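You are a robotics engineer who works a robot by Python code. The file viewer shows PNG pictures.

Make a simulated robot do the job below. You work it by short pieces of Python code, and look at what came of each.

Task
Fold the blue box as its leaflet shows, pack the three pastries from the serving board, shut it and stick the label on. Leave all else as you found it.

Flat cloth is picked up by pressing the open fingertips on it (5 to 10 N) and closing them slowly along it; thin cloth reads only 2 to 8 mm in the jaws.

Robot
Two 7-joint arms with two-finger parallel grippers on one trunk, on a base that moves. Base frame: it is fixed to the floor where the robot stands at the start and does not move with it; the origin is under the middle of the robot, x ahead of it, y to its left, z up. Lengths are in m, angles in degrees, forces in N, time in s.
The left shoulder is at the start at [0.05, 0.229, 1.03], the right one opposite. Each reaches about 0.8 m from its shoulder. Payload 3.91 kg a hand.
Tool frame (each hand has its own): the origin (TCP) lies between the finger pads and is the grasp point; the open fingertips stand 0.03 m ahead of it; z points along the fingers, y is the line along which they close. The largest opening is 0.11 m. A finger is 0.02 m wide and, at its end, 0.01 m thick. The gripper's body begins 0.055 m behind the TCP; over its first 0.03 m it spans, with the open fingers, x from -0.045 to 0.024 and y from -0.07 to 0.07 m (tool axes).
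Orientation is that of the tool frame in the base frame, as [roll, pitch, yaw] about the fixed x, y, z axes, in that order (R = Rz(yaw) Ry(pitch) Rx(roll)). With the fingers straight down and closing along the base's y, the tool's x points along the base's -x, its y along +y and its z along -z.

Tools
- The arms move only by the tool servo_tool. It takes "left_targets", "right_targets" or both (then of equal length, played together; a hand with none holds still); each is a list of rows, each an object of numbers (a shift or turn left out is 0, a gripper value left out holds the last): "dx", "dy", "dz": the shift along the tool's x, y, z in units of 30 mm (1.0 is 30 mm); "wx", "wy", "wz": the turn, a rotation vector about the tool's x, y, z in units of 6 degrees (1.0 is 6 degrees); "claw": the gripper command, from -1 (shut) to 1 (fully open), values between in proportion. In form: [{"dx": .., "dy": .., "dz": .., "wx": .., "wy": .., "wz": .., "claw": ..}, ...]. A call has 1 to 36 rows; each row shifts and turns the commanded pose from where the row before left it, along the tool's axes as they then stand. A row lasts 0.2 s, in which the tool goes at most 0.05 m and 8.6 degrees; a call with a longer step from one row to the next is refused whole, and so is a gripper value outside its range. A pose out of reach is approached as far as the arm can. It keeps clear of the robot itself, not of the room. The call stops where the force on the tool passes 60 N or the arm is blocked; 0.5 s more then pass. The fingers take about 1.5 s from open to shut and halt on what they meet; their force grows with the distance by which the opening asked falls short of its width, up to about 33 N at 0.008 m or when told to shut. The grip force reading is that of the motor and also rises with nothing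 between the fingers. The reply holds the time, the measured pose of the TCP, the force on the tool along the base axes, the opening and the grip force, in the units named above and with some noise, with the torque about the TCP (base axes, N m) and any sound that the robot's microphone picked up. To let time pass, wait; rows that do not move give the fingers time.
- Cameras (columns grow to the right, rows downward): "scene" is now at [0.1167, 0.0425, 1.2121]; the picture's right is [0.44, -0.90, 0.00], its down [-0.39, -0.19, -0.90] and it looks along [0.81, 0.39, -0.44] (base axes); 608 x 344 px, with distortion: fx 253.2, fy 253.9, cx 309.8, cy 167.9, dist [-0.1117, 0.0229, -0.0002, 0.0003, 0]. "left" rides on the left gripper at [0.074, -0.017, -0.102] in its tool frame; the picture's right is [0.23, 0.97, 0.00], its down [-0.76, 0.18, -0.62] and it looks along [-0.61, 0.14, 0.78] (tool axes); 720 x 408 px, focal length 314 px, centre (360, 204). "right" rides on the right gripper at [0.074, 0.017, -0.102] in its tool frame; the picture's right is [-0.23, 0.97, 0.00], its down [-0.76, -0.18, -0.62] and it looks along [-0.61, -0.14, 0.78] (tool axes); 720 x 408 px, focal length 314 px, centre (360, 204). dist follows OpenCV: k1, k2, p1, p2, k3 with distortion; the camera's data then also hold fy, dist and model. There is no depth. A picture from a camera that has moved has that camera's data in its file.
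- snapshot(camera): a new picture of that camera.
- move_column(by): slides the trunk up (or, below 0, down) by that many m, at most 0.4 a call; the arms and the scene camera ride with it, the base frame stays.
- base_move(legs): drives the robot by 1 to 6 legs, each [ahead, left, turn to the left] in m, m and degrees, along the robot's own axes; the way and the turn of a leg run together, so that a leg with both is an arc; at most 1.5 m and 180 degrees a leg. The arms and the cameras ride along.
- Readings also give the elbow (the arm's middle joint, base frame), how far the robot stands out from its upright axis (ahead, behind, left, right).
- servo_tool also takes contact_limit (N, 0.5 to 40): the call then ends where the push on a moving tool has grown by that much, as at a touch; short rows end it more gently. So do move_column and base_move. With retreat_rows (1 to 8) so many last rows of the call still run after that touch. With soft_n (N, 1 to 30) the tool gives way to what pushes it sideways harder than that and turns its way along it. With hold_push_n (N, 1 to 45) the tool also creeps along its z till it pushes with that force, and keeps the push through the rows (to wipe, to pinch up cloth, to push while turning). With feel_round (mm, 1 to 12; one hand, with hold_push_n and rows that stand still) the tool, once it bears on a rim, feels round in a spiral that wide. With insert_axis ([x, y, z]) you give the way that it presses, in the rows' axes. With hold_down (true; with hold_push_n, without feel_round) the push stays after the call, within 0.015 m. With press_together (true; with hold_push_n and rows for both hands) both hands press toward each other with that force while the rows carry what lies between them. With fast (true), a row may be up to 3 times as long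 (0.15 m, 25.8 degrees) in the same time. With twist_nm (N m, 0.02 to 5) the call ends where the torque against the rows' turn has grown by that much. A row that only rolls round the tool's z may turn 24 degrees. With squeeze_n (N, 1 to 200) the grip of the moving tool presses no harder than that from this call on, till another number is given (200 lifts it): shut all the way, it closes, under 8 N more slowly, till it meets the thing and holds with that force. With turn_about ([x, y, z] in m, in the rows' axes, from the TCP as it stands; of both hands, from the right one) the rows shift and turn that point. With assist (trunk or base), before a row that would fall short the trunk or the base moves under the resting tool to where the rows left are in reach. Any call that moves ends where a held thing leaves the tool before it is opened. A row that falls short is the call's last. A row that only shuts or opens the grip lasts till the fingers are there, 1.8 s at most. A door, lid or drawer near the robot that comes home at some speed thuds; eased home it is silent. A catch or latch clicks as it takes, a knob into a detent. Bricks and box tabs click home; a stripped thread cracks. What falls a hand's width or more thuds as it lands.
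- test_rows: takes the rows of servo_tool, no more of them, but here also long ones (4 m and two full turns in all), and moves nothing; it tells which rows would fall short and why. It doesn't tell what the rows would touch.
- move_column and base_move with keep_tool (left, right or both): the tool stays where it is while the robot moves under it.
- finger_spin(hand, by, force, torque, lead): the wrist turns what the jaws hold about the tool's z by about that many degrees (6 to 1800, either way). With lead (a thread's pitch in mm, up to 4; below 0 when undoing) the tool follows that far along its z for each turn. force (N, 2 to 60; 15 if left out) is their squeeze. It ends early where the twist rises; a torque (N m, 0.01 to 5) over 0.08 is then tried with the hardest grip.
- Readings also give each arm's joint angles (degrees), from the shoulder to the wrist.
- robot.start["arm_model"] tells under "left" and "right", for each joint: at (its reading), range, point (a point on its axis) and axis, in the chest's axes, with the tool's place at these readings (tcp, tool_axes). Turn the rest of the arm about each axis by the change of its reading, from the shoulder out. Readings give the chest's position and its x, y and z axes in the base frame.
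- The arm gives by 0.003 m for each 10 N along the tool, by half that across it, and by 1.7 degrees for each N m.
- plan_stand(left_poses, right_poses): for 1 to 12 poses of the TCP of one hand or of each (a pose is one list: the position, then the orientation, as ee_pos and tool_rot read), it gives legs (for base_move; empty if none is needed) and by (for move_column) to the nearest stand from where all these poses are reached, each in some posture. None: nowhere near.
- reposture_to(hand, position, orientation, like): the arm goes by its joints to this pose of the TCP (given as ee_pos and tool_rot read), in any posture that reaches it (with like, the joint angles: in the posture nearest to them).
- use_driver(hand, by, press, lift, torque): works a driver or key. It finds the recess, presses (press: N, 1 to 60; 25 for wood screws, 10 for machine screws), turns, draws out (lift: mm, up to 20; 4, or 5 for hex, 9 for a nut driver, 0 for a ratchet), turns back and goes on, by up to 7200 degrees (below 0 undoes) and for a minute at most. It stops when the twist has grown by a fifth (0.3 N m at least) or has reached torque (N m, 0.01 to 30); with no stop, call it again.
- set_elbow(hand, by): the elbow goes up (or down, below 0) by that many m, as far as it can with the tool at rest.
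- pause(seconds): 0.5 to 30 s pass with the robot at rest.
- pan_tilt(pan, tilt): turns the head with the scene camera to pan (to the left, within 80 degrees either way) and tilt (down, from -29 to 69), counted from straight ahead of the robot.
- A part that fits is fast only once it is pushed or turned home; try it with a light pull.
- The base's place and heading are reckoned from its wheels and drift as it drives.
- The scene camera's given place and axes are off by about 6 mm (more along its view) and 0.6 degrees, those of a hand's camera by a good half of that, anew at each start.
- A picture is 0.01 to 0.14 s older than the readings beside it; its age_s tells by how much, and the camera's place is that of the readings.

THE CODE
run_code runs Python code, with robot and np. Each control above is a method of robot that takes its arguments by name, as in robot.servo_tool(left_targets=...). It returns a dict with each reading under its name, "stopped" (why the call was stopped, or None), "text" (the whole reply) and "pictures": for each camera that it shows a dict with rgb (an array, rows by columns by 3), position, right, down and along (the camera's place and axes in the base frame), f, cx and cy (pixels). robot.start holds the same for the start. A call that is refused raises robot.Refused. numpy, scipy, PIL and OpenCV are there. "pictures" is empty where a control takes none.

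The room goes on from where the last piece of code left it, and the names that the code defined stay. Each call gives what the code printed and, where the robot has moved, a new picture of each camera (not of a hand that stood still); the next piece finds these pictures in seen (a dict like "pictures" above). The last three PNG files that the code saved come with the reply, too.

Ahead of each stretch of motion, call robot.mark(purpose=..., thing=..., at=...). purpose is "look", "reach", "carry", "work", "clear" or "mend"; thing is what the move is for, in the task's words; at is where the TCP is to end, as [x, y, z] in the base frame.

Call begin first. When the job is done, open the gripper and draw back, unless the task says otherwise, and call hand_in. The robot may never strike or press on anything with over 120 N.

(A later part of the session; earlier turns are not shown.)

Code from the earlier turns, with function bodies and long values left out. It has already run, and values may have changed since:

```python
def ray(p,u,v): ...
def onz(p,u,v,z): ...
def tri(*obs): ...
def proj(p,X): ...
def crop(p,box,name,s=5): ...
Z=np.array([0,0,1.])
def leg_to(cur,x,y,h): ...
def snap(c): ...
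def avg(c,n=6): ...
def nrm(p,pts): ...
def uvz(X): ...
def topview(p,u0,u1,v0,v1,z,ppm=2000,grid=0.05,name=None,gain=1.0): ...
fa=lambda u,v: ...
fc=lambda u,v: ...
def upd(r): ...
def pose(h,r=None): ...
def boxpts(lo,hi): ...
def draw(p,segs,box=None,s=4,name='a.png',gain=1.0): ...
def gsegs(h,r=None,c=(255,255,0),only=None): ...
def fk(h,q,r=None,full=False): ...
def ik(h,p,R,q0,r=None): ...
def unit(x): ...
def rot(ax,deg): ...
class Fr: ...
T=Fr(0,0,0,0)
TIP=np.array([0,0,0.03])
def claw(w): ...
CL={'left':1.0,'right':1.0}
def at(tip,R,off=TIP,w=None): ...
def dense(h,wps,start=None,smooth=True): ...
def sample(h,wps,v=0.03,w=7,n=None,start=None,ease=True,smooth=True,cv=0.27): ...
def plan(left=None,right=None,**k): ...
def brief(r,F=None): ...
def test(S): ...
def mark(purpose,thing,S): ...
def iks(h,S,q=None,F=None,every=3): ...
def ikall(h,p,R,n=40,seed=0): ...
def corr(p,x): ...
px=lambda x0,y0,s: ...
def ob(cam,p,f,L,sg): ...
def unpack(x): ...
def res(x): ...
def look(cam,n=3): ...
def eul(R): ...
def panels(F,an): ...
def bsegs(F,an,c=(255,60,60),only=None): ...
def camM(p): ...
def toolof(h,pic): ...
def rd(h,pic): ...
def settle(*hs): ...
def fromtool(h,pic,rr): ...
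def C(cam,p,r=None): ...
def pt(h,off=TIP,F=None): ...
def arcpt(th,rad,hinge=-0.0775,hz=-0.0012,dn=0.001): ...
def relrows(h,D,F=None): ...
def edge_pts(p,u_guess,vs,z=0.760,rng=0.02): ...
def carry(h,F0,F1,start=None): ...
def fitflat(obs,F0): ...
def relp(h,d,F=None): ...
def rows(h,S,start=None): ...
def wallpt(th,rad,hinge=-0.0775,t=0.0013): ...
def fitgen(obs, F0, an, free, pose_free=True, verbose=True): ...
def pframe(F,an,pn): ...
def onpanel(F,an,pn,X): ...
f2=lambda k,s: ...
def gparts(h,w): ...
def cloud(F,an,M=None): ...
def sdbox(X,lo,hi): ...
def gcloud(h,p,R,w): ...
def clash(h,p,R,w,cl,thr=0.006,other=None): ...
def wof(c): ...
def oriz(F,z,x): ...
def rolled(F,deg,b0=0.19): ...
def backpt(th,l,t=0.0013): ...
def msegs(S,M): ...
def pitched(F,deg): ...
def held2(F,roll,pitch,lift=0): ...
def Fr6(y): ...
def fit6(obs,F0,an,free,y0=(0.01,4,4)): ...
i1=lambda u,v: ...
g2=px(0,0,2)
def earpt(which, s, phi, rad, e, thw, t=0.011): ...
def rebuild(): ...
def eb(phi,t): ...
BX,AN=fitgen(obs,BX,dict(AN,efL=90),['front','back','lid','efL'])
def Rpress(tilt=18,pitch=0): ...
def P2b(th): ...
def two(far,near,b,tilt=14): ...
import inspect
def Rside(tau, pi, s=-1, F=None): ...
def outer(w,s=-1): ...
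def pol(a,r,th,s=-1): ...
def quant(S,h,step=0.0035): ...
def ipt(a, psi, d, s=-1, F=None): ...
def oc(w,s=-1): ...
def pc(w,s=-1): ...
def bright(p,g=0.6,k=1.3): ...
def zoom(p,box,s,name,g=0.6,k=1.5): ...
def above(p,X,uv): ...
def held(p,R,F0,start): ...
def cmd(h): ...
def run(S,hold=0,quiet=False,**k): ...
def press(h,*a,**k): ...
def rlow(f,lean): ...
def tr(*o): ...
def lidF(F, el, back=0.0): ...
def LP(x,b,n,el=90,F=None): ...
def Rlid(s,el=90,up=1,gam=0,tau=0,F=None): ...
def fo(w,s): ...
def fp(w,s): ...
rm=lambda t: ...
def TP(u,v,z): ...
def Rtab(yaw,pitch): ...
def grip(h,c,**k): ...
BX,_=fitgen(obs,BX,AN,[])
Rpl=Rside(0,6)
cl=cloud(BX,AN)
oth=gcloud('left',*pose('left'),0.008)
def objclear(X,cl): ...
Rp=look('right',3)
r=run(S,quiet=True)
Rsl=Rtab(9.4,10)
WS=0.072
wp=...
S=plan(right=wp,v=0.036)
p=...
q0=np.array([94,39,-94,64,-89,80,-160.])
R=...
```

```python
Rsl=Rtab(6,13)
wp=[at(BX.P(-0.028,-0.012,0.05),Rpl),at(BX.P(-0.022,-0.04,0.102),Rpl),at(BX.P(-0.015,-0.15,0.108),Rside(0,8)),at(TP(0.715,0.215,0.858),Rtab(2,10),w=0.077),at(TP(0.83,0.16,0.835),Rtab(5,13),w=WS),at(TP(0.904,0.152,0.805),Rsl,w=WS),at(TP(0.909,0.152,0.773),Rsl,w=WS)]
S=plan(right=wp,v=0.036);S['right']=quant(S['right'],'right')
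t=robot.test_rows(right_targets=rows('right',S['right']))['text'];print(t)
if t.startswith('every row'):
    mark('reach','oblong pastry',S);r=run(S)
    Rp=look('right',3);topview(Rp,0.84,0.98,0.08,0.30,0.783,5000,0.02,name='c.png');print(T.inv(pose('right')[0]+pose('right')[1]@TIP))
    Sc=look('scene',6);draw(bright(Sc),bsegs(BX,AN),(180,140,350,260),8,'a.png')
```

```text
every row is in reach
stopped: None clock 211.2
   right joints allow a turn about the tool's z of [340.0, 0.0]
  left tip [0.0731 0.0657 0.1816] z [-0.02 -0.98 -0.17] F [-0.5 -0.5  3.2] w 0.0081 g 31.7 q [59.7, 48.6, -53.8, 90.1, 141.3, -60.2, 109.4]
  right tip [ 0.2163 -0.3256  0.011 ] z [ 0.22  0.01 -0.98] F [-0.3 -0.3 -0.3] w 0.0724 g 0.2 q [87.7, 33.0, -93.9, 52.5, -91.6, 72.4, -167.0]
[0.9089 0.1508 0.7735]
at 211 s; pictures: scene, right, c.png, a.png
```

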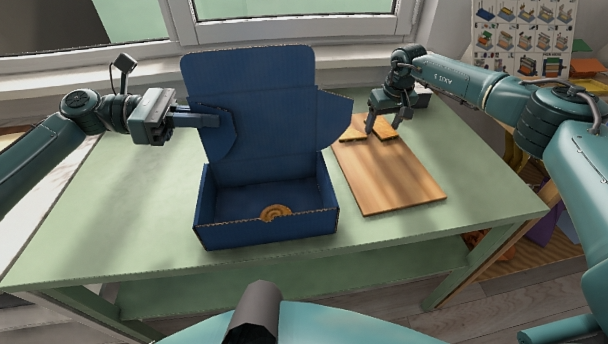

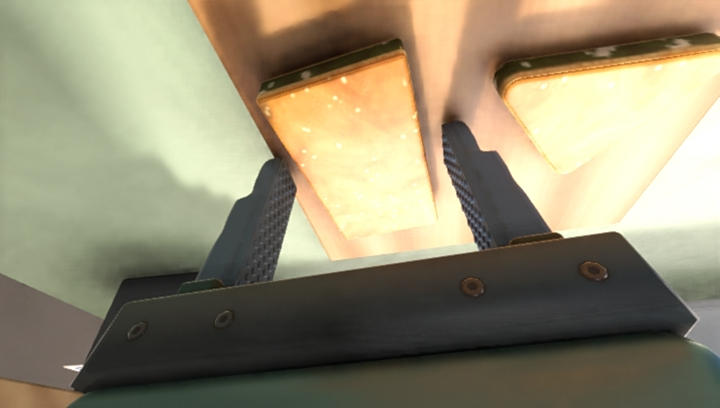

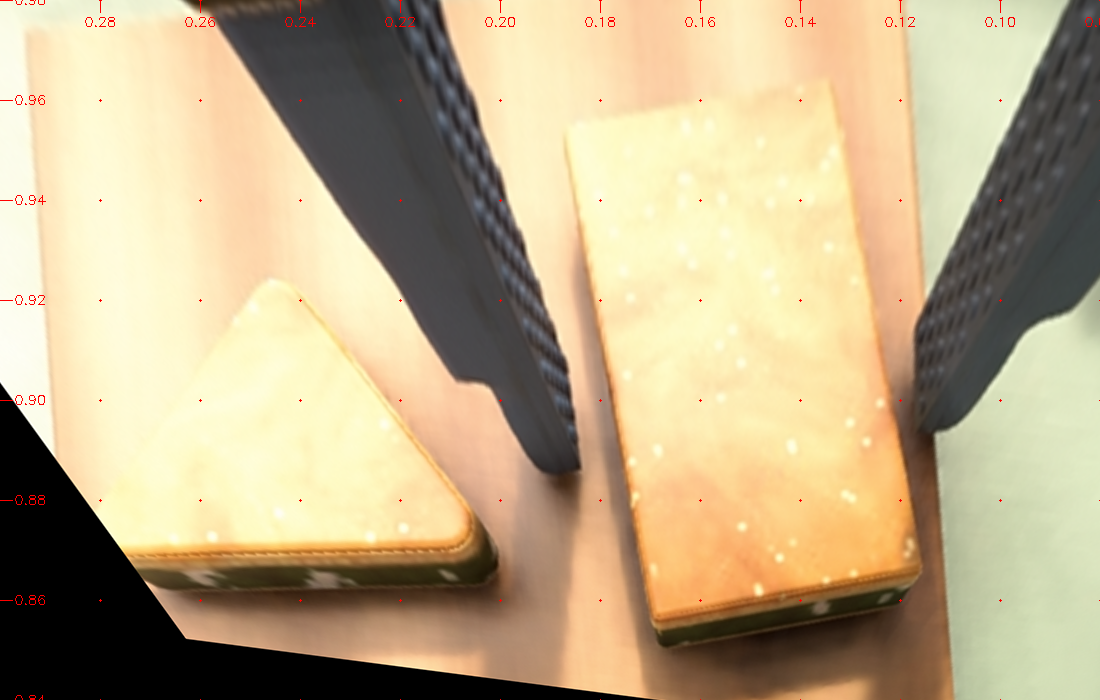

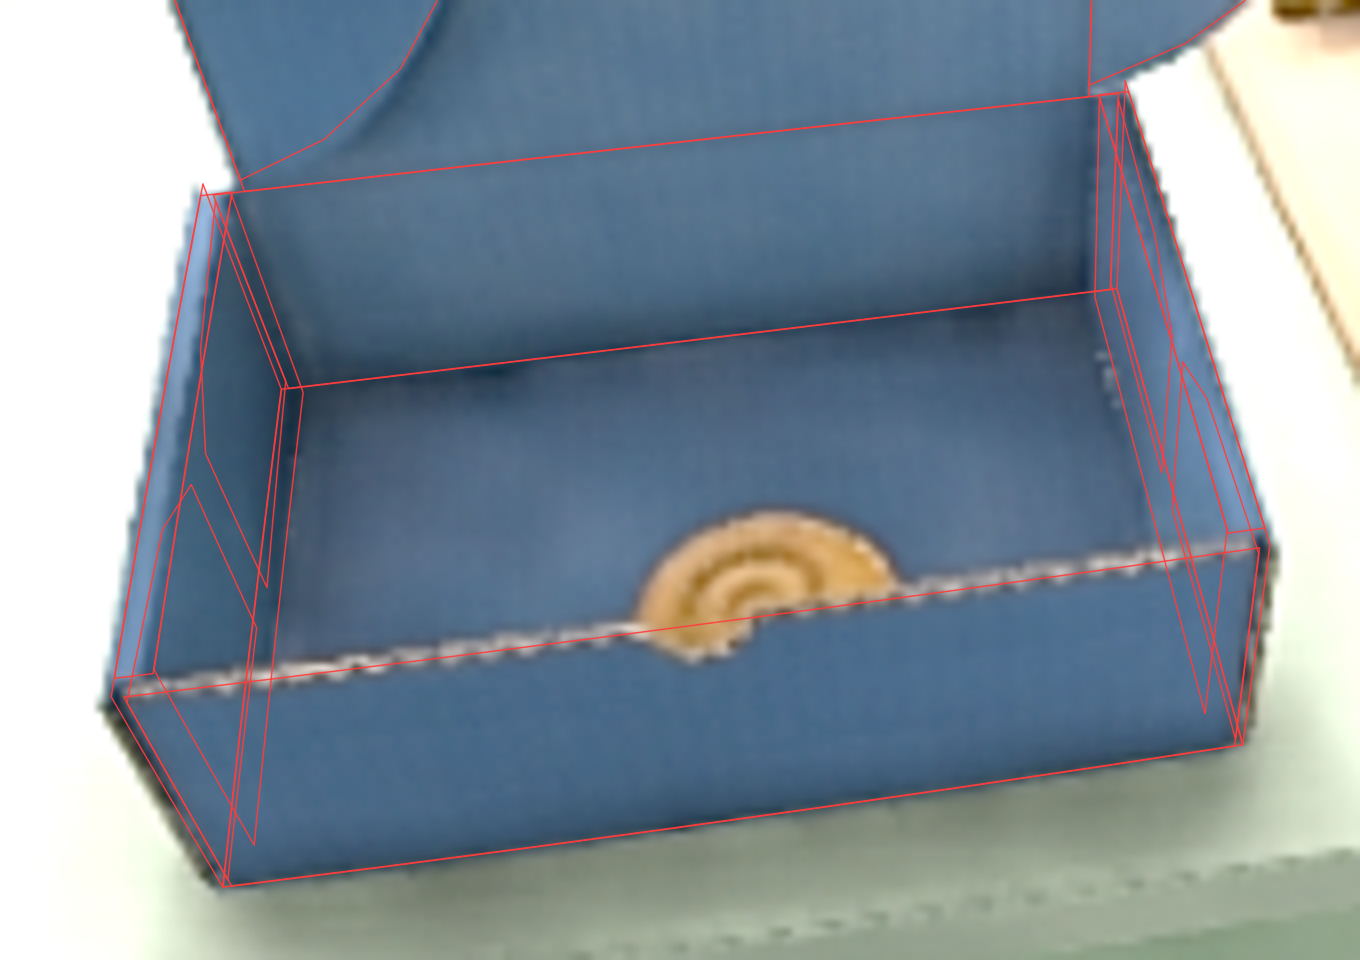

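```python
P6r=Rp
robot.mark(purpose='reach',thing='oblong pastry',at=[float(x) for x in pose('right')[0]])
r=grip('right',-1.0,squeeze_n=5);brief(r)
Rp=look('right',3);topview(Rp,0.84,0.98,0.08,0.30,0.783,5000,0.02,name='c.png')
p0_,R0_=pose('right')
c=np.array([0.910,0.151]);e1=np.array([np.cos(np.radians(6)),np.sin(np.radians(6))]);e2=np.array([-e1[1],e1[0]])
per=[c+e1*x+e2*y for x in np.linspace(-.05,.05,11) for y in (-.027,.027)]+[c+e1*x+e2*y for x in (-.05,.05) for y in np.linspace(-.027,.027,7)]
slab=np.array([TP(q[0],q[1],z) for q in per for z in (0.768,0.783)]);sl=(slab-p0_)@R0_
snail=np.concatenate([np.stack([BX.P(-0.031+0.034*np.cos(t),-0.011+0.034*np.sin(t),z) for t in np.linspace(0,2*np.pi,60)]) for z in (0.004,0.012)])
cl=cloud(BX,AN);cl['snail']=snail
Rpl=Rside(0,13)
wp=[at(TP(0.902,0.152,0.805),Rsl),at(TP(0.83,0.165,0.84),Rtab(5,13)),at(TP(0.712,0.225,0.866),Rtab(2,13)),at(BX.P(-0.004,-0.13,0.114),Rpl),at(BX.P(0.002,0.02,0.108),Rpl),at(BX.P(0.009,0.054,0.07),Rpl),at(BX.P(0.014,0.058,0.03),Rpl),at(BX.P(0.014,0.058,0.0055),Rpl)]
S=plan(right=wp,v=0.032)
for i,(p,R,c) in enumerate(S['right']): print(i,BX.inv(p+R@TIP).round(3),clash('right',p,R,0.055,cl,0.014,oth),objclear(p+sl@R.T,cl))
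iks('right',S['right']);test(S)
```

```text
stopped: None clock 213.2
   left_mean force [0.31, -0.41, 3.49]
   right_mean force [-0.16, -0.37, 0.46]
   right joints allow a turn about the tool's z of [340.0, 0.0]
  left tip [0.0731 0.0657 0.1816] z [-0.02 -0.98 -0.17] F [-0.3 -0.4  3.7] w 0.0081 g 31.8 q [59.7, 48.6, -53.8, 90.1, 141.3, -60.2, 109.3]
  right tip [ 0.2173 -0.3236  0.0103] z [ 0.22  0.02 -0.97] F [ 0.3 -0.3  1.4] w 0.056 g 6.3 q [87.7, 33.3, -93.8, 52.9, -91.6, 72.1, -166.8]
0 [ 0.216 -0.324  0.023] {} {}
1 [ 0.208 -0.324  0.045] {} {}
2 [ 0.186 -0.322  0.061] {} {}
3 [ 0.155 -0.315  0.072] {} {}
4 [ 0.127 -0.307  0.081] {} {}
5 [ 0.096 -0.298  0.088] {} {}
6 [ 0.064 -0.287  0.094] {} {}
7 [ 0.038 -0.272  0.099] {} {}
8 [ 0.021 -0.253  0.103] {} {}
9 [ 0.014 -0.228  0.107] {} {}
10 [ 0.008 -0.199  0.11 ] {} {'dR': 16}
11 [ 0.002 -0.168  0.113] {} {}
12 [-0.003 -0.138  0.114] {} {}
13 [-0.006 -0.108  0.114] {} {}
14 [-0.007 -0.077  0.113] {} {}
15 [-0.005 -0.045  0.112] {} {}
16 [-0.002 -0.015  0.111] {} {}
17 [0.001 0.012 0.109] {} {}
18 [0.004 0.036 0.099] {} {'dL': 15}
19 [0.009 0.054 0.072] {} {'dL': 18}
20 [0.013 0.057 0.043] {'fin/brL': 12, 'fin/iL': 10} {'back': 15}
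21 [0.014 0.058 0.017] {'tip/iL': 14, 'fin/brL': 11, 'fin/iL': 10, 'carr/brL': 11, 'carr/iL': 11, 'tip/snail': 12, 'body/brL': 13} {'back': 15, 'snail': 6}
22 [0.014 0.058 0.005] {'tip/bottom': 4, 'tip/iL': 14, 'tip/table': 6, 'fin/brL': 11, 'fin/iL': 10, 'carr/brL': 9, 'carr/iL': 8, 'tip/snail': 10, 'body/efL': 12, 'body/sL': 8, 'body/brL': 2, 'body/iL': 3} {'back': 15, 'snail': 7}
0 [  89.   34.  -94.   53.  -91.   73. -167.] err 0.0 0.0 elbow [0.57 0.07 1.02]
3 [  95.   45.  -93.   77.  -92.   79. -154.] err 0.0 0.0 elbow [0.53 0.02 1.04]
6 [  99.   56.  -93.  103.  -93.   83. -137.] err 0.0 0.0 elbow [ 0.49 -0.02  1.05]
9 [ 101.   53.  -92.  116.  -92.   87. -120.] err 0.0 0.0 elbow [ 0.5  -0.01  1.06]
12 [ 102.   39.  -91.  116.  -91.   88. -104.] err 0.0 0.0 elbow [0.55 0.05 1.08]
15 [102.  21. -91. 108. -91.  89. -95.] err 0.0 0.0 elbow [0.59 0.13 1.09]
18 [100.   6. -92.  95. -93.  88. -93.] err 0.0 0.0 elbow [0.61 0.21 1.08]
21 [  93.    1.  -99.   89. -100.   81.  -92.] err 0.0 0.0 elbow [0.61 0.24 1.04]
22 [  92.    1. -100.   89. -101.   80.  -92.] err 0.0 0.0 elbow [0.61 0.24 1.03]
every row is in reach
at 213 s; pictures: scene, right, c.png
```

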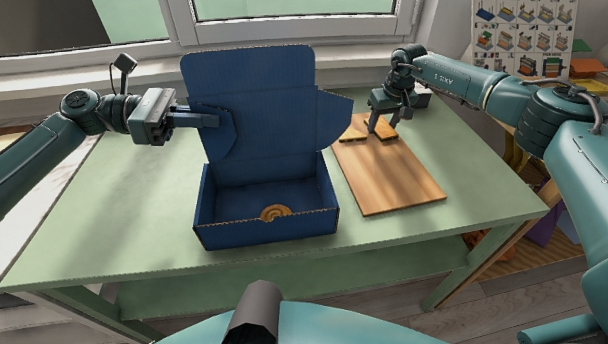

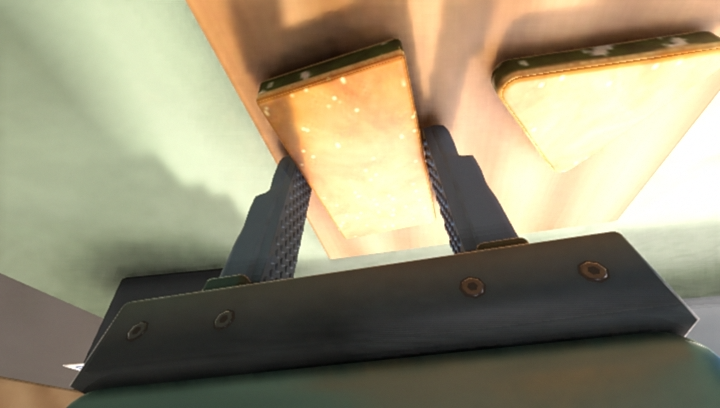

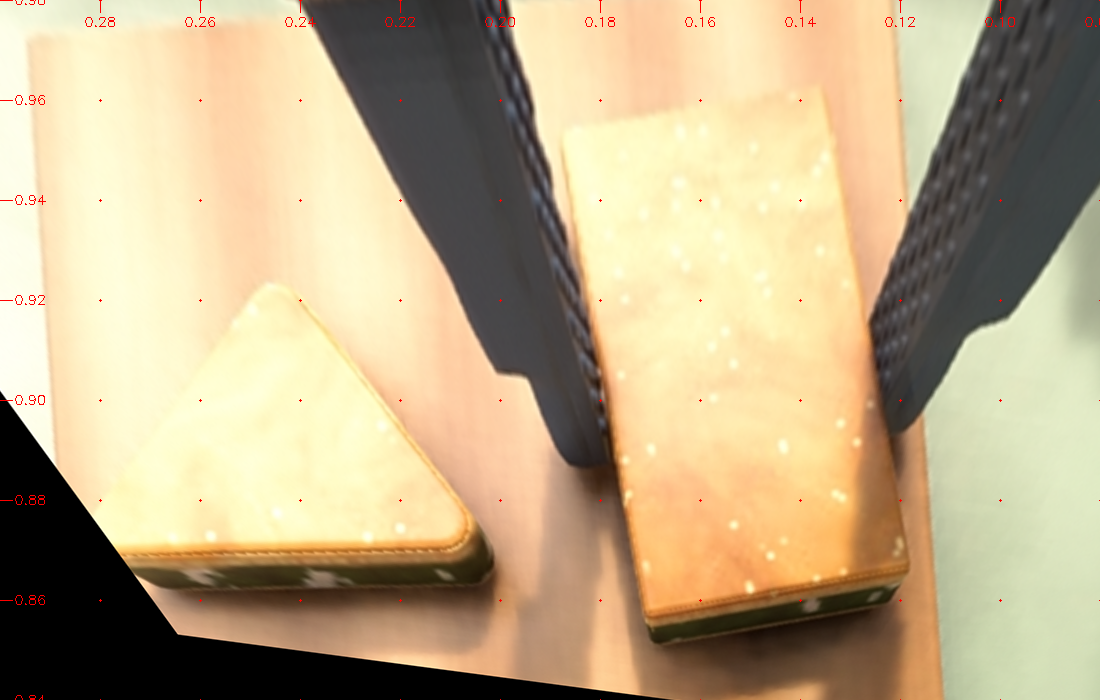

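```python
Rpl=rot(Z,-2)@Rside(0,13)
wp=[at(TP(0.902,0.152,0.805),Rsl),at(TP(0.83,0.165,0.84),Rtab(5,13)),at(TP(0.708,0.225,0.866),Rtab(2,13)),at(BX.P(-0.006,-0.13,0.114),Rpl),at(BX.P(0.0,0.02,0.108),Rpl),at(BX.P(0.009,0.053,0.07),Rpl),at(BX.P(0.014,0.057,0.026),Rpl)]
S=plan(right=wp,v=0.032);mark('carry','oblong pastry',S);r=run(S)
Rp=look('right',3);draw(bright(Rp),bsegs(BX,AN),(0,0,720,408),2,'b.png')
Sc=look('scene',6);draw(bright(Sc),bsegs(BX,AN),(180,140,350,260),8,'a.png');Lp=look('left',3);draw(bright(Lp),[],(300,60,560,300),4,'c.png')
```

```text
stopped: None clock 218.3
   right joints allow a turn about the tool's z of [280.0, -80.0]
  left tip [0.073  0.0657 0.1816] z [-0.02 -0.98 -0.17] F [1.3 0.1 3.8] w 0.0081 g 32.3 q [59.8, 48.6, -53.8, 90.1, 141.4, -60.2, 109.5]
  right tip [0.0116 0.0558 0.0259] z [ 0.22 -0.01 -0.97] F [-0.2 -0.1 -2. ] w 0.056 g 6.6 q [94.3, 1.7, -98.5, 89.9, -98.7, 81.3, -90.7]
at 218 s; pictures: scene, right, b.png, a.png, c.png
```

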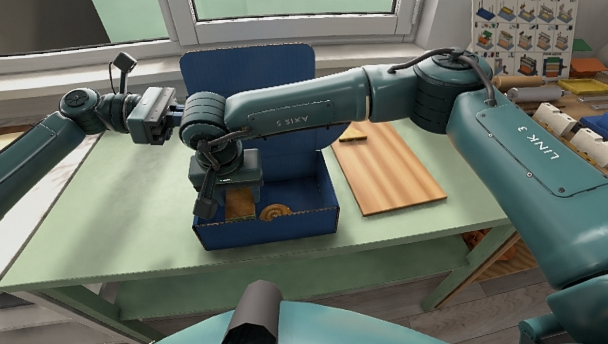

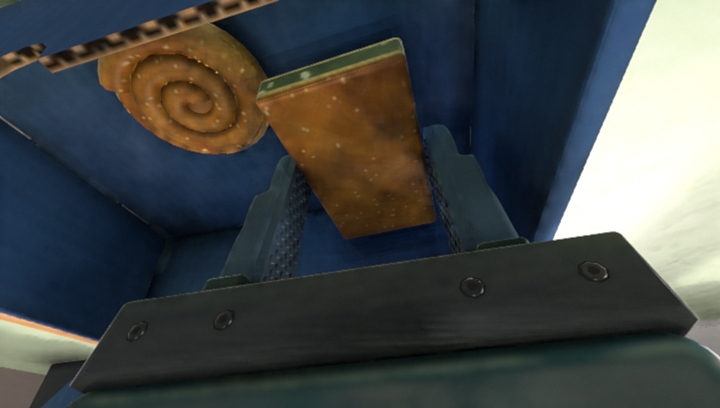

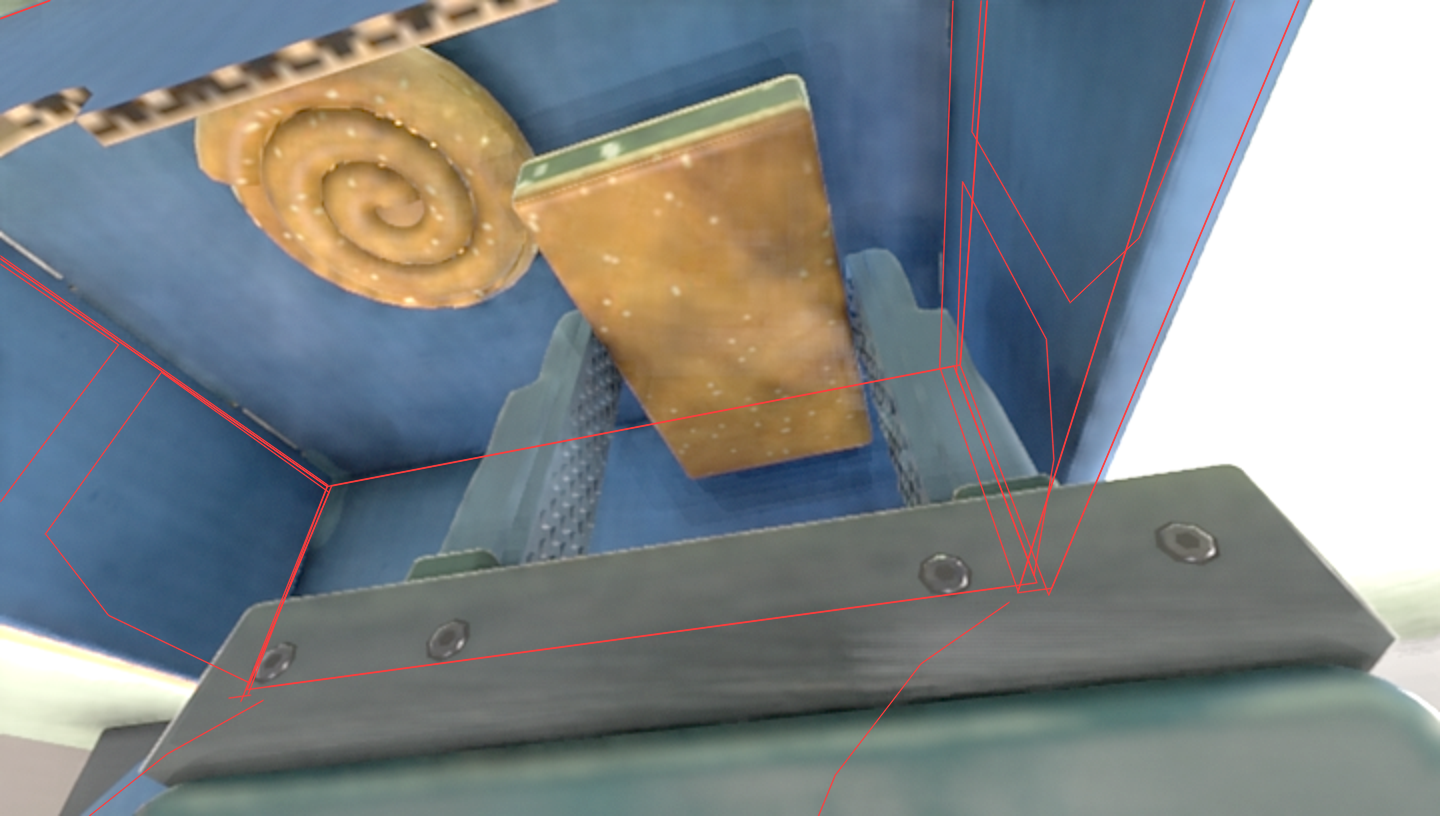

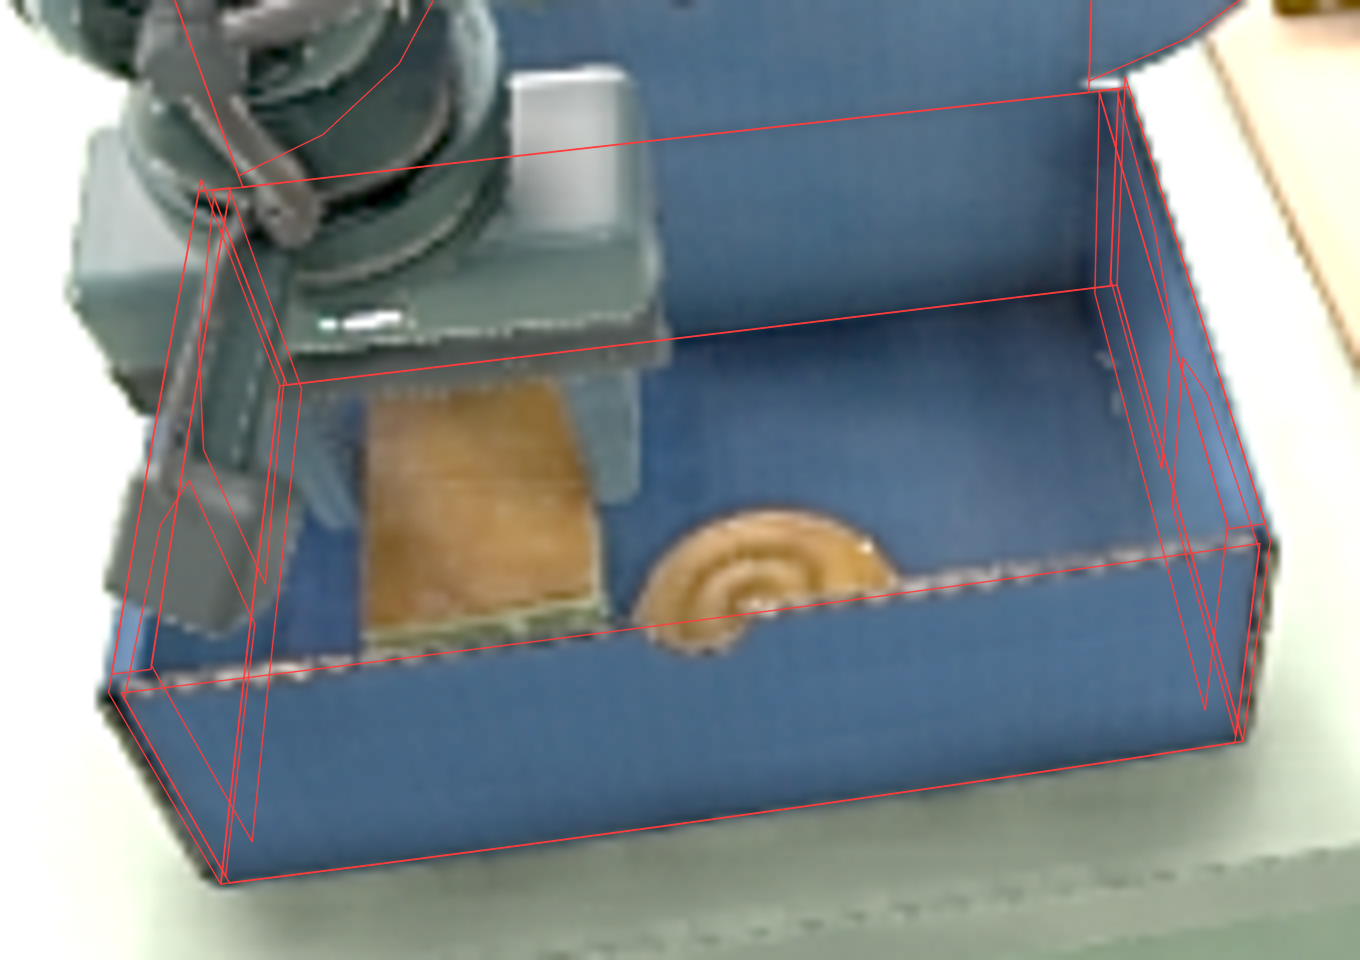

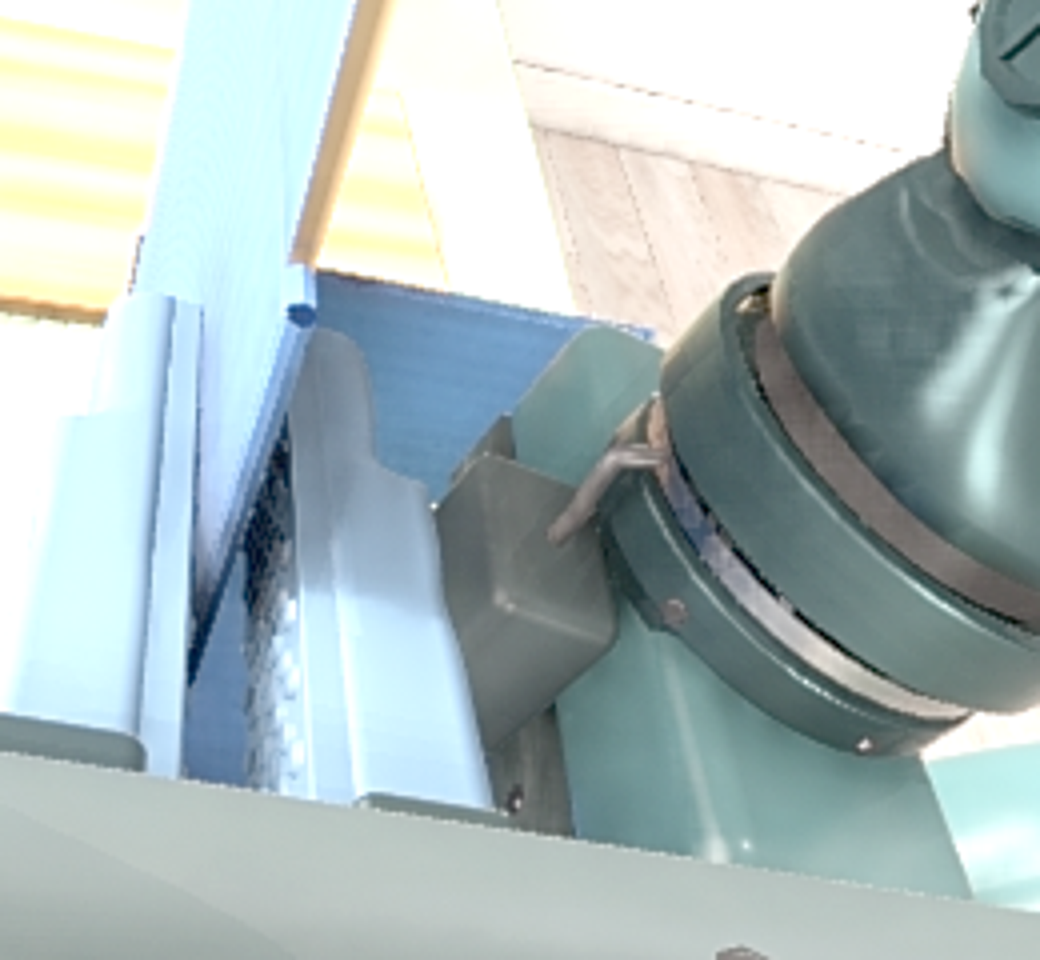

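```python
for uv in [(515,203),(808,105),(692,478),(870,443)]: print(BX.inv(onz(Rp,*g2(*uv),0.7625+0.0362)))
P=np.array([BX.inv(onz(Rp,*g2(*uv),0.7625+0.009))[:2] for uv in [(425,48),(490,95),(530,150),(535,250),(490,297),(420,308),(340,290),(270,240),(232,187),(197,130)]])
A_=np.c_[2*P,np.ones(len(P))];s_=np.linalg.lstsq(A_,(P**2).sum(1),rcond=None)[0];print(P.round(3),s_[:2],np.sqrt(s_[2]+s_[:2]@s_[:2]))
```

```text
[-0.036   0.0275  0.0362]
[-0.0395  0.0809  0.0362]
[0.0616 0.0323 0.0362]
[0.0597 0.0848 0.0362]
[[-0.055  0.015]
 [-0.044  0.022]
 [-0.032  0.024]
 [-0.008  0.013]
 [ 0.002 -0.005]
 [ 0.001 -0.024]
 [-0.01  -0.04 ]
 [-0.028 -0.044]
 [-0.041 -0.042]
 [-0.053 -0.038]] [-0.0314 -0.0105] 0.03439573848940567
at 218 s; pictures: none, as the robot has not moved
```

```python
p,R=pose('right')
S=plan(right=[at(BX.P(0.015,0.0575,0.0052),R)],v=0.006,ease=False);mark('carry','oblong pastry',S);r=run(S,contact_limit=6)
if abs(pt('right')[2]-0.005)<0.003:
    p,R=cmd('right');robot.mark(purpose='clear',thing='oblong pastry',at=[float(x) for x in p])
    r=grip('right',claw(0.064));brief(r)
Rp=look('right',3);draw(bright(Rp),[],(0,0,720,408),2,'b.png')
```

```text
stopped: None clock 219.5
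   right joints allow a turn about the tool's z of [280.0, -80.0]
  left tip [0.073  0.0657 0.1816] z [-0.02 -0.98 -0.17] F [0.8 1.  3.9] w 0.0081 g 32.2 q [59.8, 48.6, -53.8, 90.1, 141.4, -60.2, 109.5]
  right tip [0.014  0.0571 0.0062] z [ 0.22 -0.01 -0.97] F [-0.2  0.1 -0.3] w 0.056 g 7.3 q [92.4, 1.1, -100.1, 88.8, -100.4, 79.7, -90.5]
stopped: None clock 220.1
   left_mean force [0.14, -0.21, 3.69]
   right_mean force [-0.37, 0.16, -0.34]
   right joints allow a turn about the tool's z of [280.0, -80.0]
  left tip [0.073  0.0657 0.1816] z [-0.02 -0.98 -0.17] F [0.7 0.6 4.1] w 0.0081 g 31.6 q [59.8, 48.6, -53.8, 90.1, 141.4, -60.3, 109.5]
  right tip [0.0138 0.0573 0.0064] z [ 0.22 -0.01 -0.97] F [ 0.3 -0.3  0.3] w 0.0642 g 0.1 q [92.5, 1.1, -100.1, 88.9, -100.4, 79.7, -90.5]
at 220 s; pictures: scene, right, b.png
```

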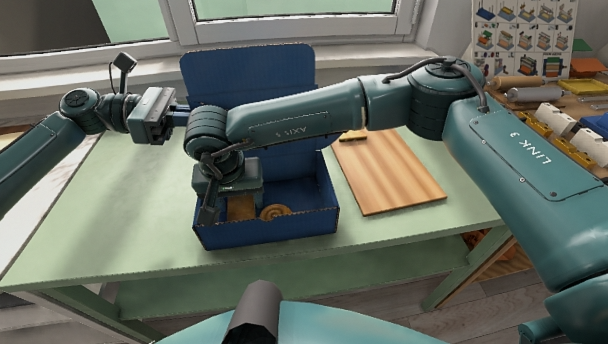

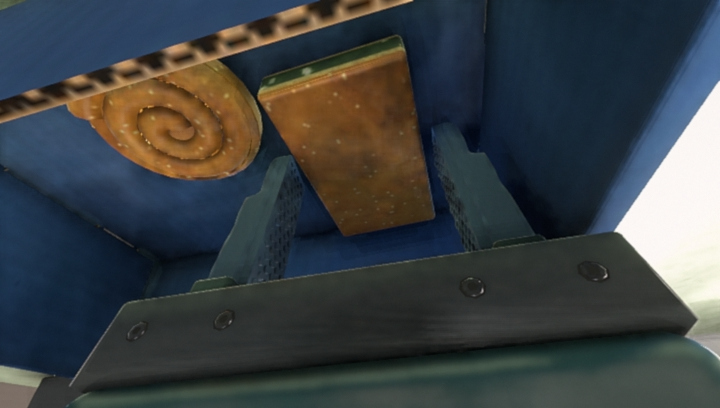

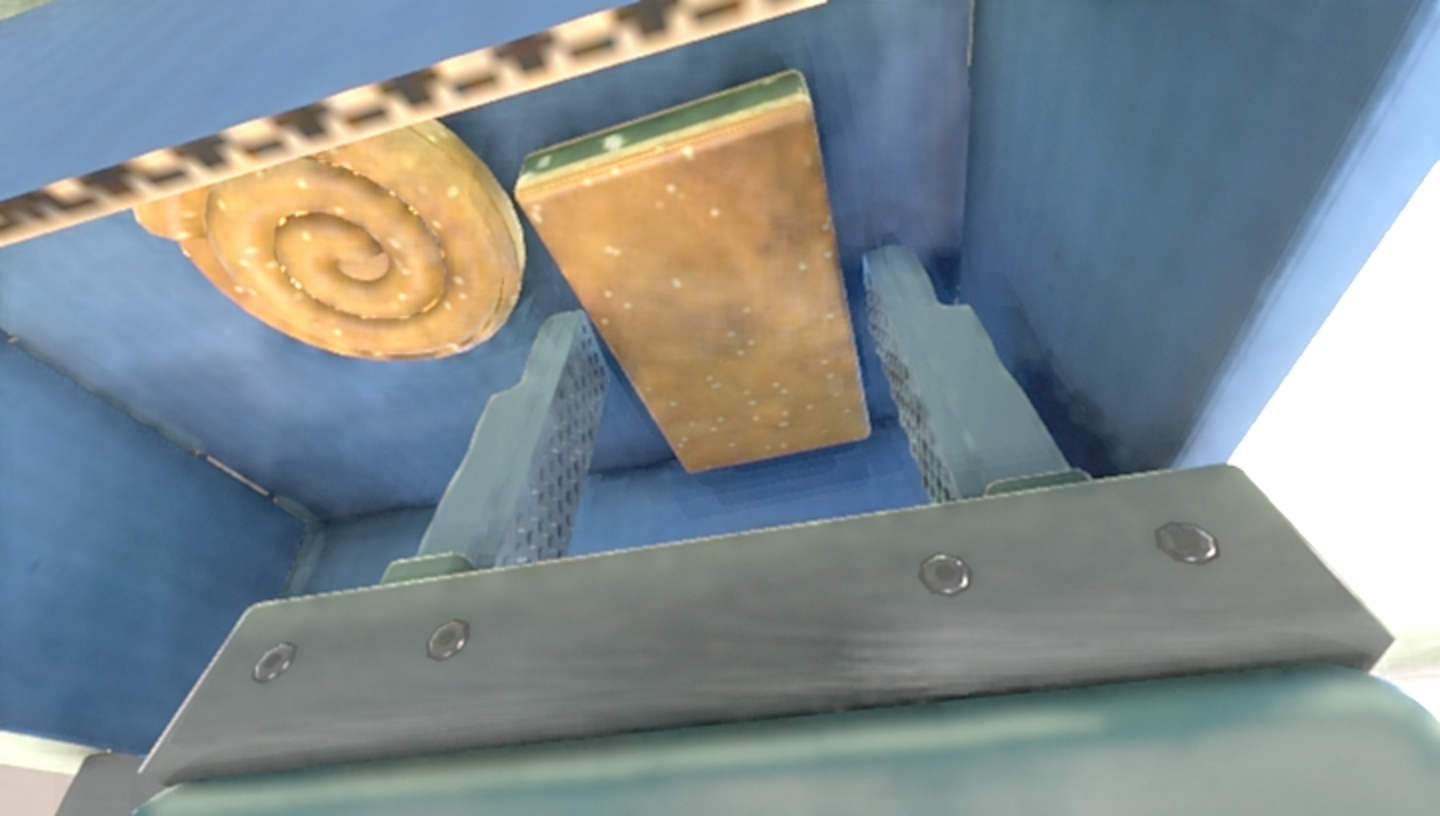

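```python
Rtr=Rtab(-88.7,0);WT=0.072
wp=[at(BX.P(0.006,0.056,0.05),Rpl),at(BX.P(-0.004,0.025,0.102),Rpl),at(BX.P(-0.008,-0.13,0.108),Rside(0,11)),at(TP(0.715,0.205,0.858),Rtab(-12,8),w=WT),at(TP(0.81,0.185,0.845),Rtab(-48,4),w=WT),at(TP(0.888,0.232,0.815),Rtab(-82,0),w=WT),at(TP(0.897,0.244,0.795),Rtr,w=WT),at(TP(0.897,0.244,0.7715),Rtr,w=WT)]
S=plan(right=wp,v=0.036,w=8);S['right']=quant(S['right'],'right')
for i,(p,R,c) in enumerate(S['right']): print(i,T.inv(p+R@TIP).round(3),round(wof(c),3),clash('right',p,R,wof(c),cl,0.02,oth))
iks('right',S['right']);test(S)
```

```text
0 [0.701 0.532 0.782] 0.064 {'tip/bottom': 17, 'tip/efL': 19, 'tip/ebL': 17, 'tip/iL': 10, 'tip/table': 19, 'fin/efL': 14, 'fin/ebL': 13, 'fin/sL': 16, 'fin/brL': 7, 'fin/iL': 5, 'carr/sL': 17, 'carr/brL': 9, 'carr/iL': 10, 'tip/snail': 8, 'body/sL': 18, 'body/brL': 15, 'body/iL': 17}
1 [0.696 0.531 0.81 ] 0.064 {'tip/efL': 19, 'tip/ebL': 18, 'tip/brL': 14, 'tip/iL': 11, 'fin/efL': 17, 'fin/ebL': 18, 'fin/sL': 17, 'fin/brL': 8, 'fin/iL': 7}
2 [0.69  0.52  0.844] 0.064 {}
3 [0.685 0.499 0.865] 0.064 {}
4 [0.681 0.473 0.867] 0.064 {}
5 [0.679 0.44  0.869] 0.064 {}
6 [0.678 0.403 0.87 ] 0.064 {}
7 [0.68  0.367 0.87 ] 0.064 {}
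8 [0.685 0.333 0.87 ] 0.064 {}
9 [0.693 0.297 0.868] 0.064 {}
10 [0.701 0.259 0.865] 0.068 {}
11 [0.709 0.227 0.861] 0.068 {}
12 [0.715 0.205 0.858] 0.072 {}
13 [0.725 0.193 0.855] 0.072 {}
14 [0.743 0.185 0.853] 0.072 {}
15 [0.767 0.181 0.851] 0.072 {}
16 [0.791 0.181 0.848] 0.072 {}
17 [0.811 0.185 0.845] 0.072 {'cam/dR': 9}
18 [0.829 0.193 0.841] 0.072 {'cam/dR': 18}
19 [0.847 0.202 0.836] 0.072 {}
20 [0.864 0.213 0.83 ] 0.072 {}
21 [0.88  0.225 0.821] 0.072 {}
22 [0.893 0.238 0.809] 0.072 {}
23 [0.897 0.244 0.785] 0.072 {}
24 [0.897 0.244 0.772] 0.072 {'tip/table': 11}
0 [ 94.   1. -99.  89. -99.  81. -91.] err 0.0 0.0 elbow [0.61 0.24 1.04]
3 [102.   8. -92.  98. -92.  88. -90.] err 0.0 0.0 elbow [0.61 0.2  1.09]
6 [102.  26. -92. 111. -90.  88. -96.] err 0.0 0.0 elbow [0.58 0.11 1.08]
9 [ 102.   44.  -92.  115.  -89.   89. -107.] err 0.0 0.0 elbow [0.53 0.03 1.07]
12 [ 101.   55.  -94.  109.  -90.   89. -115.] err 0.0 0.0 elbow [ 0.49 -0.02  1.06]
15 [  99.   49.  -95.   93.  -89.   90. -104.] err 0.0 0.0 elbow [0.51 0.01 1.06]
18 [ 97.  37. -95.  71. -88.  91. -92.] err 0.0 0.0 elbow [0.56 0.06 1.05]
21 [ 94.  22. -95.  46. -86.  90. -80.] err 0.0 0.0 elbow [0.59 0.13 1.04]
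24 [ 88.  14. -95.  33. -86.  86. -73.] err 0.0 0.0 elbow [0.61 0.17 1.01]
every row is in reach
at 220 s; pictures: scene
```

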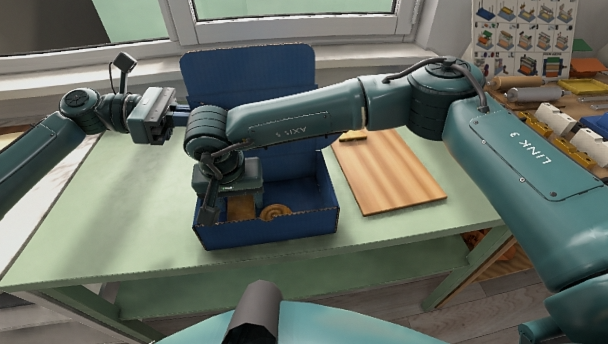

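```python
wp=[at(BX.P(0.006,0.055,0.05),Rpl),at(BX.P(-0.004,0.02,0.102),Rpl),at(BX.P(-0.008,-0.13,0.108),Rside(0,11)),at(TP(0.715,0.205,0.858),Rtab(-12,8),w=WT),at(TP(0.825,0.172,0.845),Rtab(-46,4),w=WT),at(TP(0.890,0.230,0.815),Rtab(-82,0),w=WT),at(TP(0.897,0.244,0.795),Rtr,w=WT),at(TP(0.897,0.244,0.7715),Rtr,w=WT)]
S=plan(right=wp,v=0.036,w=8);S['right']=quant(S['right'],'right')
bad=[(i,o) for i,(p,R,c) in enumerate(S['right']) for o in [clash('right',p,R,wof(c),cl,0.018,oth)] if o and 1<i<len(S['right'])-1];print(bad)
if not bad:
    mark('reach','triangle pastry',S);r=run(S)
    Rp=look('right',3);topview(Rp,0.83,0.96,0.18,0.31,0.784,6000,0.02,name='c.png');print(T.inv(pose('right')[0]+pose('right')[1]@TIP))
    Sc=look('scene',6);draw(bright(Sc),bsegs(BX,AN),(180,100,400,260),6,'a.png')
```

```text
[]
stopped: None clock 225.5
   right joints allow a turn about the tool's z of [240.0, -100.0]
  left tip [0.073  0.0658 0.1816] z [-0.02 -0.99 -0.17] F [ 0.4 -0.7  3.3] w 0.0081 g 32.1 q [59.4, 48.6, -53.8, 90.0, 141.4, -60.2, 109.0]
  right tip [ 0.2051 -0.2318  0.0081] z [-0.  0. -1.] F [-0.5 -0.3 -0.9] w 0.0721 g 0.1 q [87.3, 13.9, -93.7, 33.1, -87.6, 85.6, -73.4]
[0.8969 0.2446 0.7706]
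at 226 s; pictures: scene, right, c.png, a.png
```

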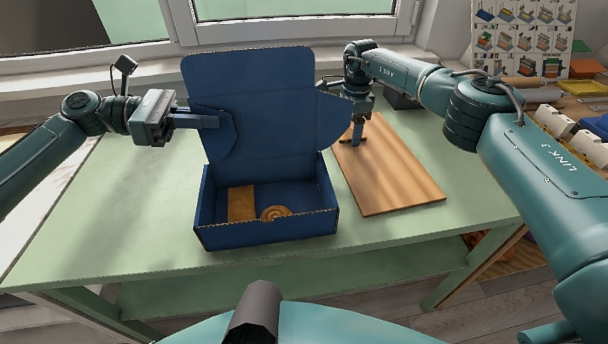

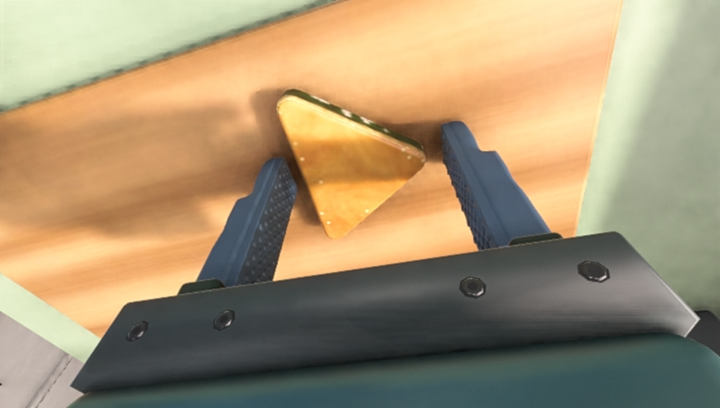

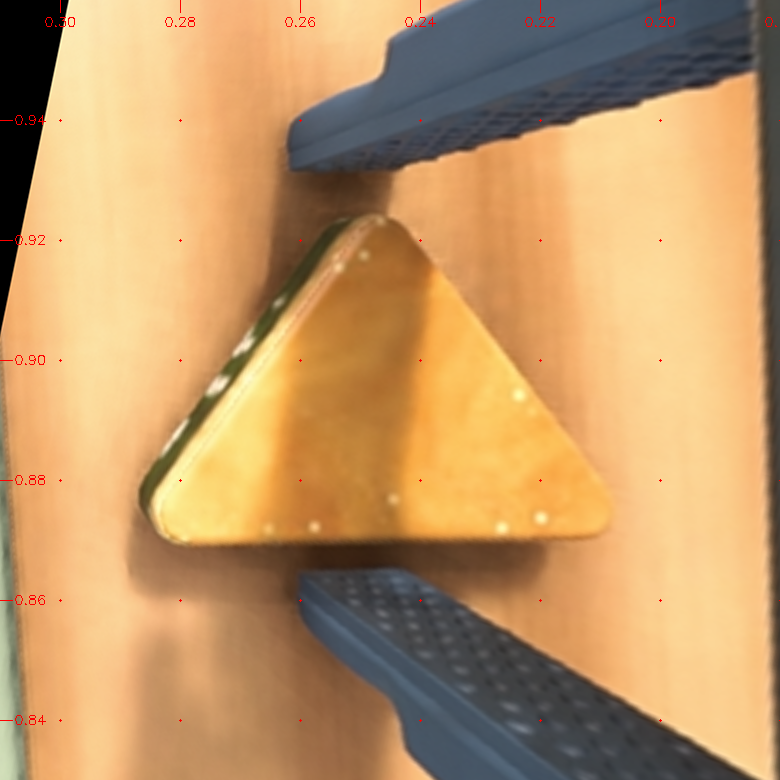

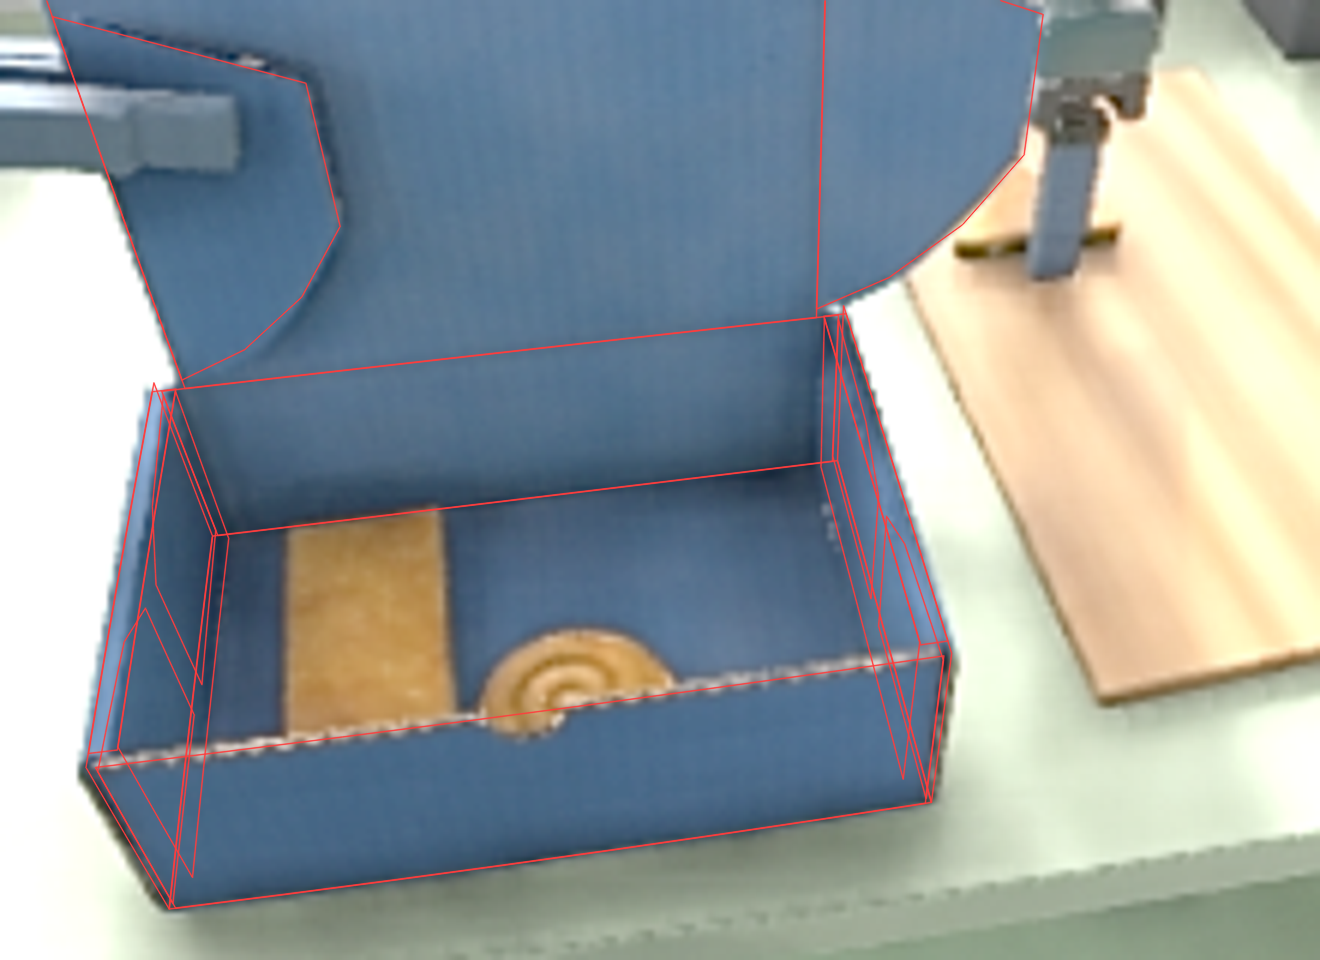

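```python
robot.mark(purpose='reach',thing='triangle pastry',at=[float(x) for x in pose('right')[0]])
r=grip('right',-1.0,squeeze_n=5);brief(r)
Rp=look('right',3);topview(Rp,0.83,0.96,0.18,0.31,0.784,6000,0.02,name='c.png')
p0_,R0_=pose('right');cs=np.array([(0.870,0.207),(0.869,0.286),(0.925,0.246)])
per=np.concatenate([np.linspace(cs[i],cs[(i+1)%3],12) for i in range(3)])
sl=(np.array([TP(q[0],q[1],z) for q in per for z in (0.768,0.784)])-p0_)@R0_
Rpl=Rside(0,2)
wp=[at(TP(0.893,0.238,0.803),Rtab(-86,0)),at(TP(0.825,0.172,0.845),Rtab(-46,2)),at(TP(0.708,0.21,0.864),Rtab(-10,2)),at(BX.P(-0.004,-0.15,0.112),Rpl),at(BX.P(0.008,-0.07,0.102),Rpl),at(BX.P(0.016,-0.056,0.06),Rpl),at(BX.P(0.019,-0.056,0.022),Rpl),at(BX.P(0.019,-0.056,0.003),Rpl)]
S=plan(right=wp,v=0.032,w=8)
for i,(p,R,c) in enumerate(S['right']): print(i,BX.inv(p+R@TIP).round(3),clash('right',p,R,0.055,cl,0.016,oth),objclear(p+sl@R.T,cl))
test(S)
```

```text
stopped: None clock 227.5
   left_mean force [0.42, 0.07, 3.88]
   right_mean force [0.07, 0.02, 0.27]
   right joints allow a turn about the tool's z of [240.0, -100.0]
  left tip [0.0729 0.0658 0.1816] z [-0.03 -0.99 -0.17] F [0.6 0.1 3.5] w 0.0081 g 32.1 q [59.4, 48.6, -53.8, 90.0, 141.4, -60.2, 109.0]
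  right tip [ 0.2051 -0.2319  0.0084] z [-0.  0. -1.] F [-0.4  0.5 -0.2] w 0.0554 g 6.5 q [87.4, 14.2, -93.6, 33.6, -87.6, 85.6, -73.2]
0 [ 0.204 -0.234  0.021] {} {}
1 [ 0.2   -0.239  0.042] {} {}
2 [ 0.193 -0.25   0.054] {} {}
3 [ 0.182 -0.264  0.063] {} {}
4 [ 0.169 -0.279  0.07 ] {} {}
5 [ 0.154 -0.292  0.076] {} {}
6 [ 0.137 -0.302  0.081] {} {}
7 [ 0.117 -0.306  0.086] {} {}
8 [ 0.089 -0.304  0.09 ] {} {}
9 [ 0.058 -0.296  0.094] {} {}
10 [ 0.032 -0.284  0.098] {} {}
11 [ 0.017 -0.267  0.101] {} {}
12 [ 0.011 -0.244  0.105] {} {}
13 [ 0.005 -0.215  0.108] {} {}
14 [-0.    -0.182  0.111] {} {}
15 [-0.004 -0.152  0.112] {} {}
16 [-0.003 -0.119  0.111] {} {}
17 [ 0.003 -0.087  0.107] {} {}
18 [ 0.009 -0.067  0.1  ] {} {}
19 [ 0.015 -0.057  0.07 ] {'tip/iR': 15} {}
20 [ 0.018 -0.056  0.04 ] {'fin/brR': 13, 'fin/iR': 12, 'motor/lid': 13} {}
21 [ 0.019 -0.056  0.014] {'tip/bottom': 14, 'tip/snail': 6, 'tip/iR': 16, 'fin/brR': 13, 'fin/iR': 12, 'carr/brR': 14, 'carr/iR': 14, 'motor/lid': 13} {'snail': 16}
22 [ 0.019 -0.056  0.003] {'tip/bottom': 3, 'tip/snail': 5, 'tip/table': 5, 'fin/snail': 14, 'tip/iR': 16, 'fin/brR': 13, 'fin/iR': 12, 'carr/brR': 11, 'carr/iR': 10, 'body/sR': 12, 'body/brR': 6, 'body/iR': 7, 'motor/lid': 13} {'snail': 16}
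every row is in reach
at 228 s; pictures: scene, right, c.png
```

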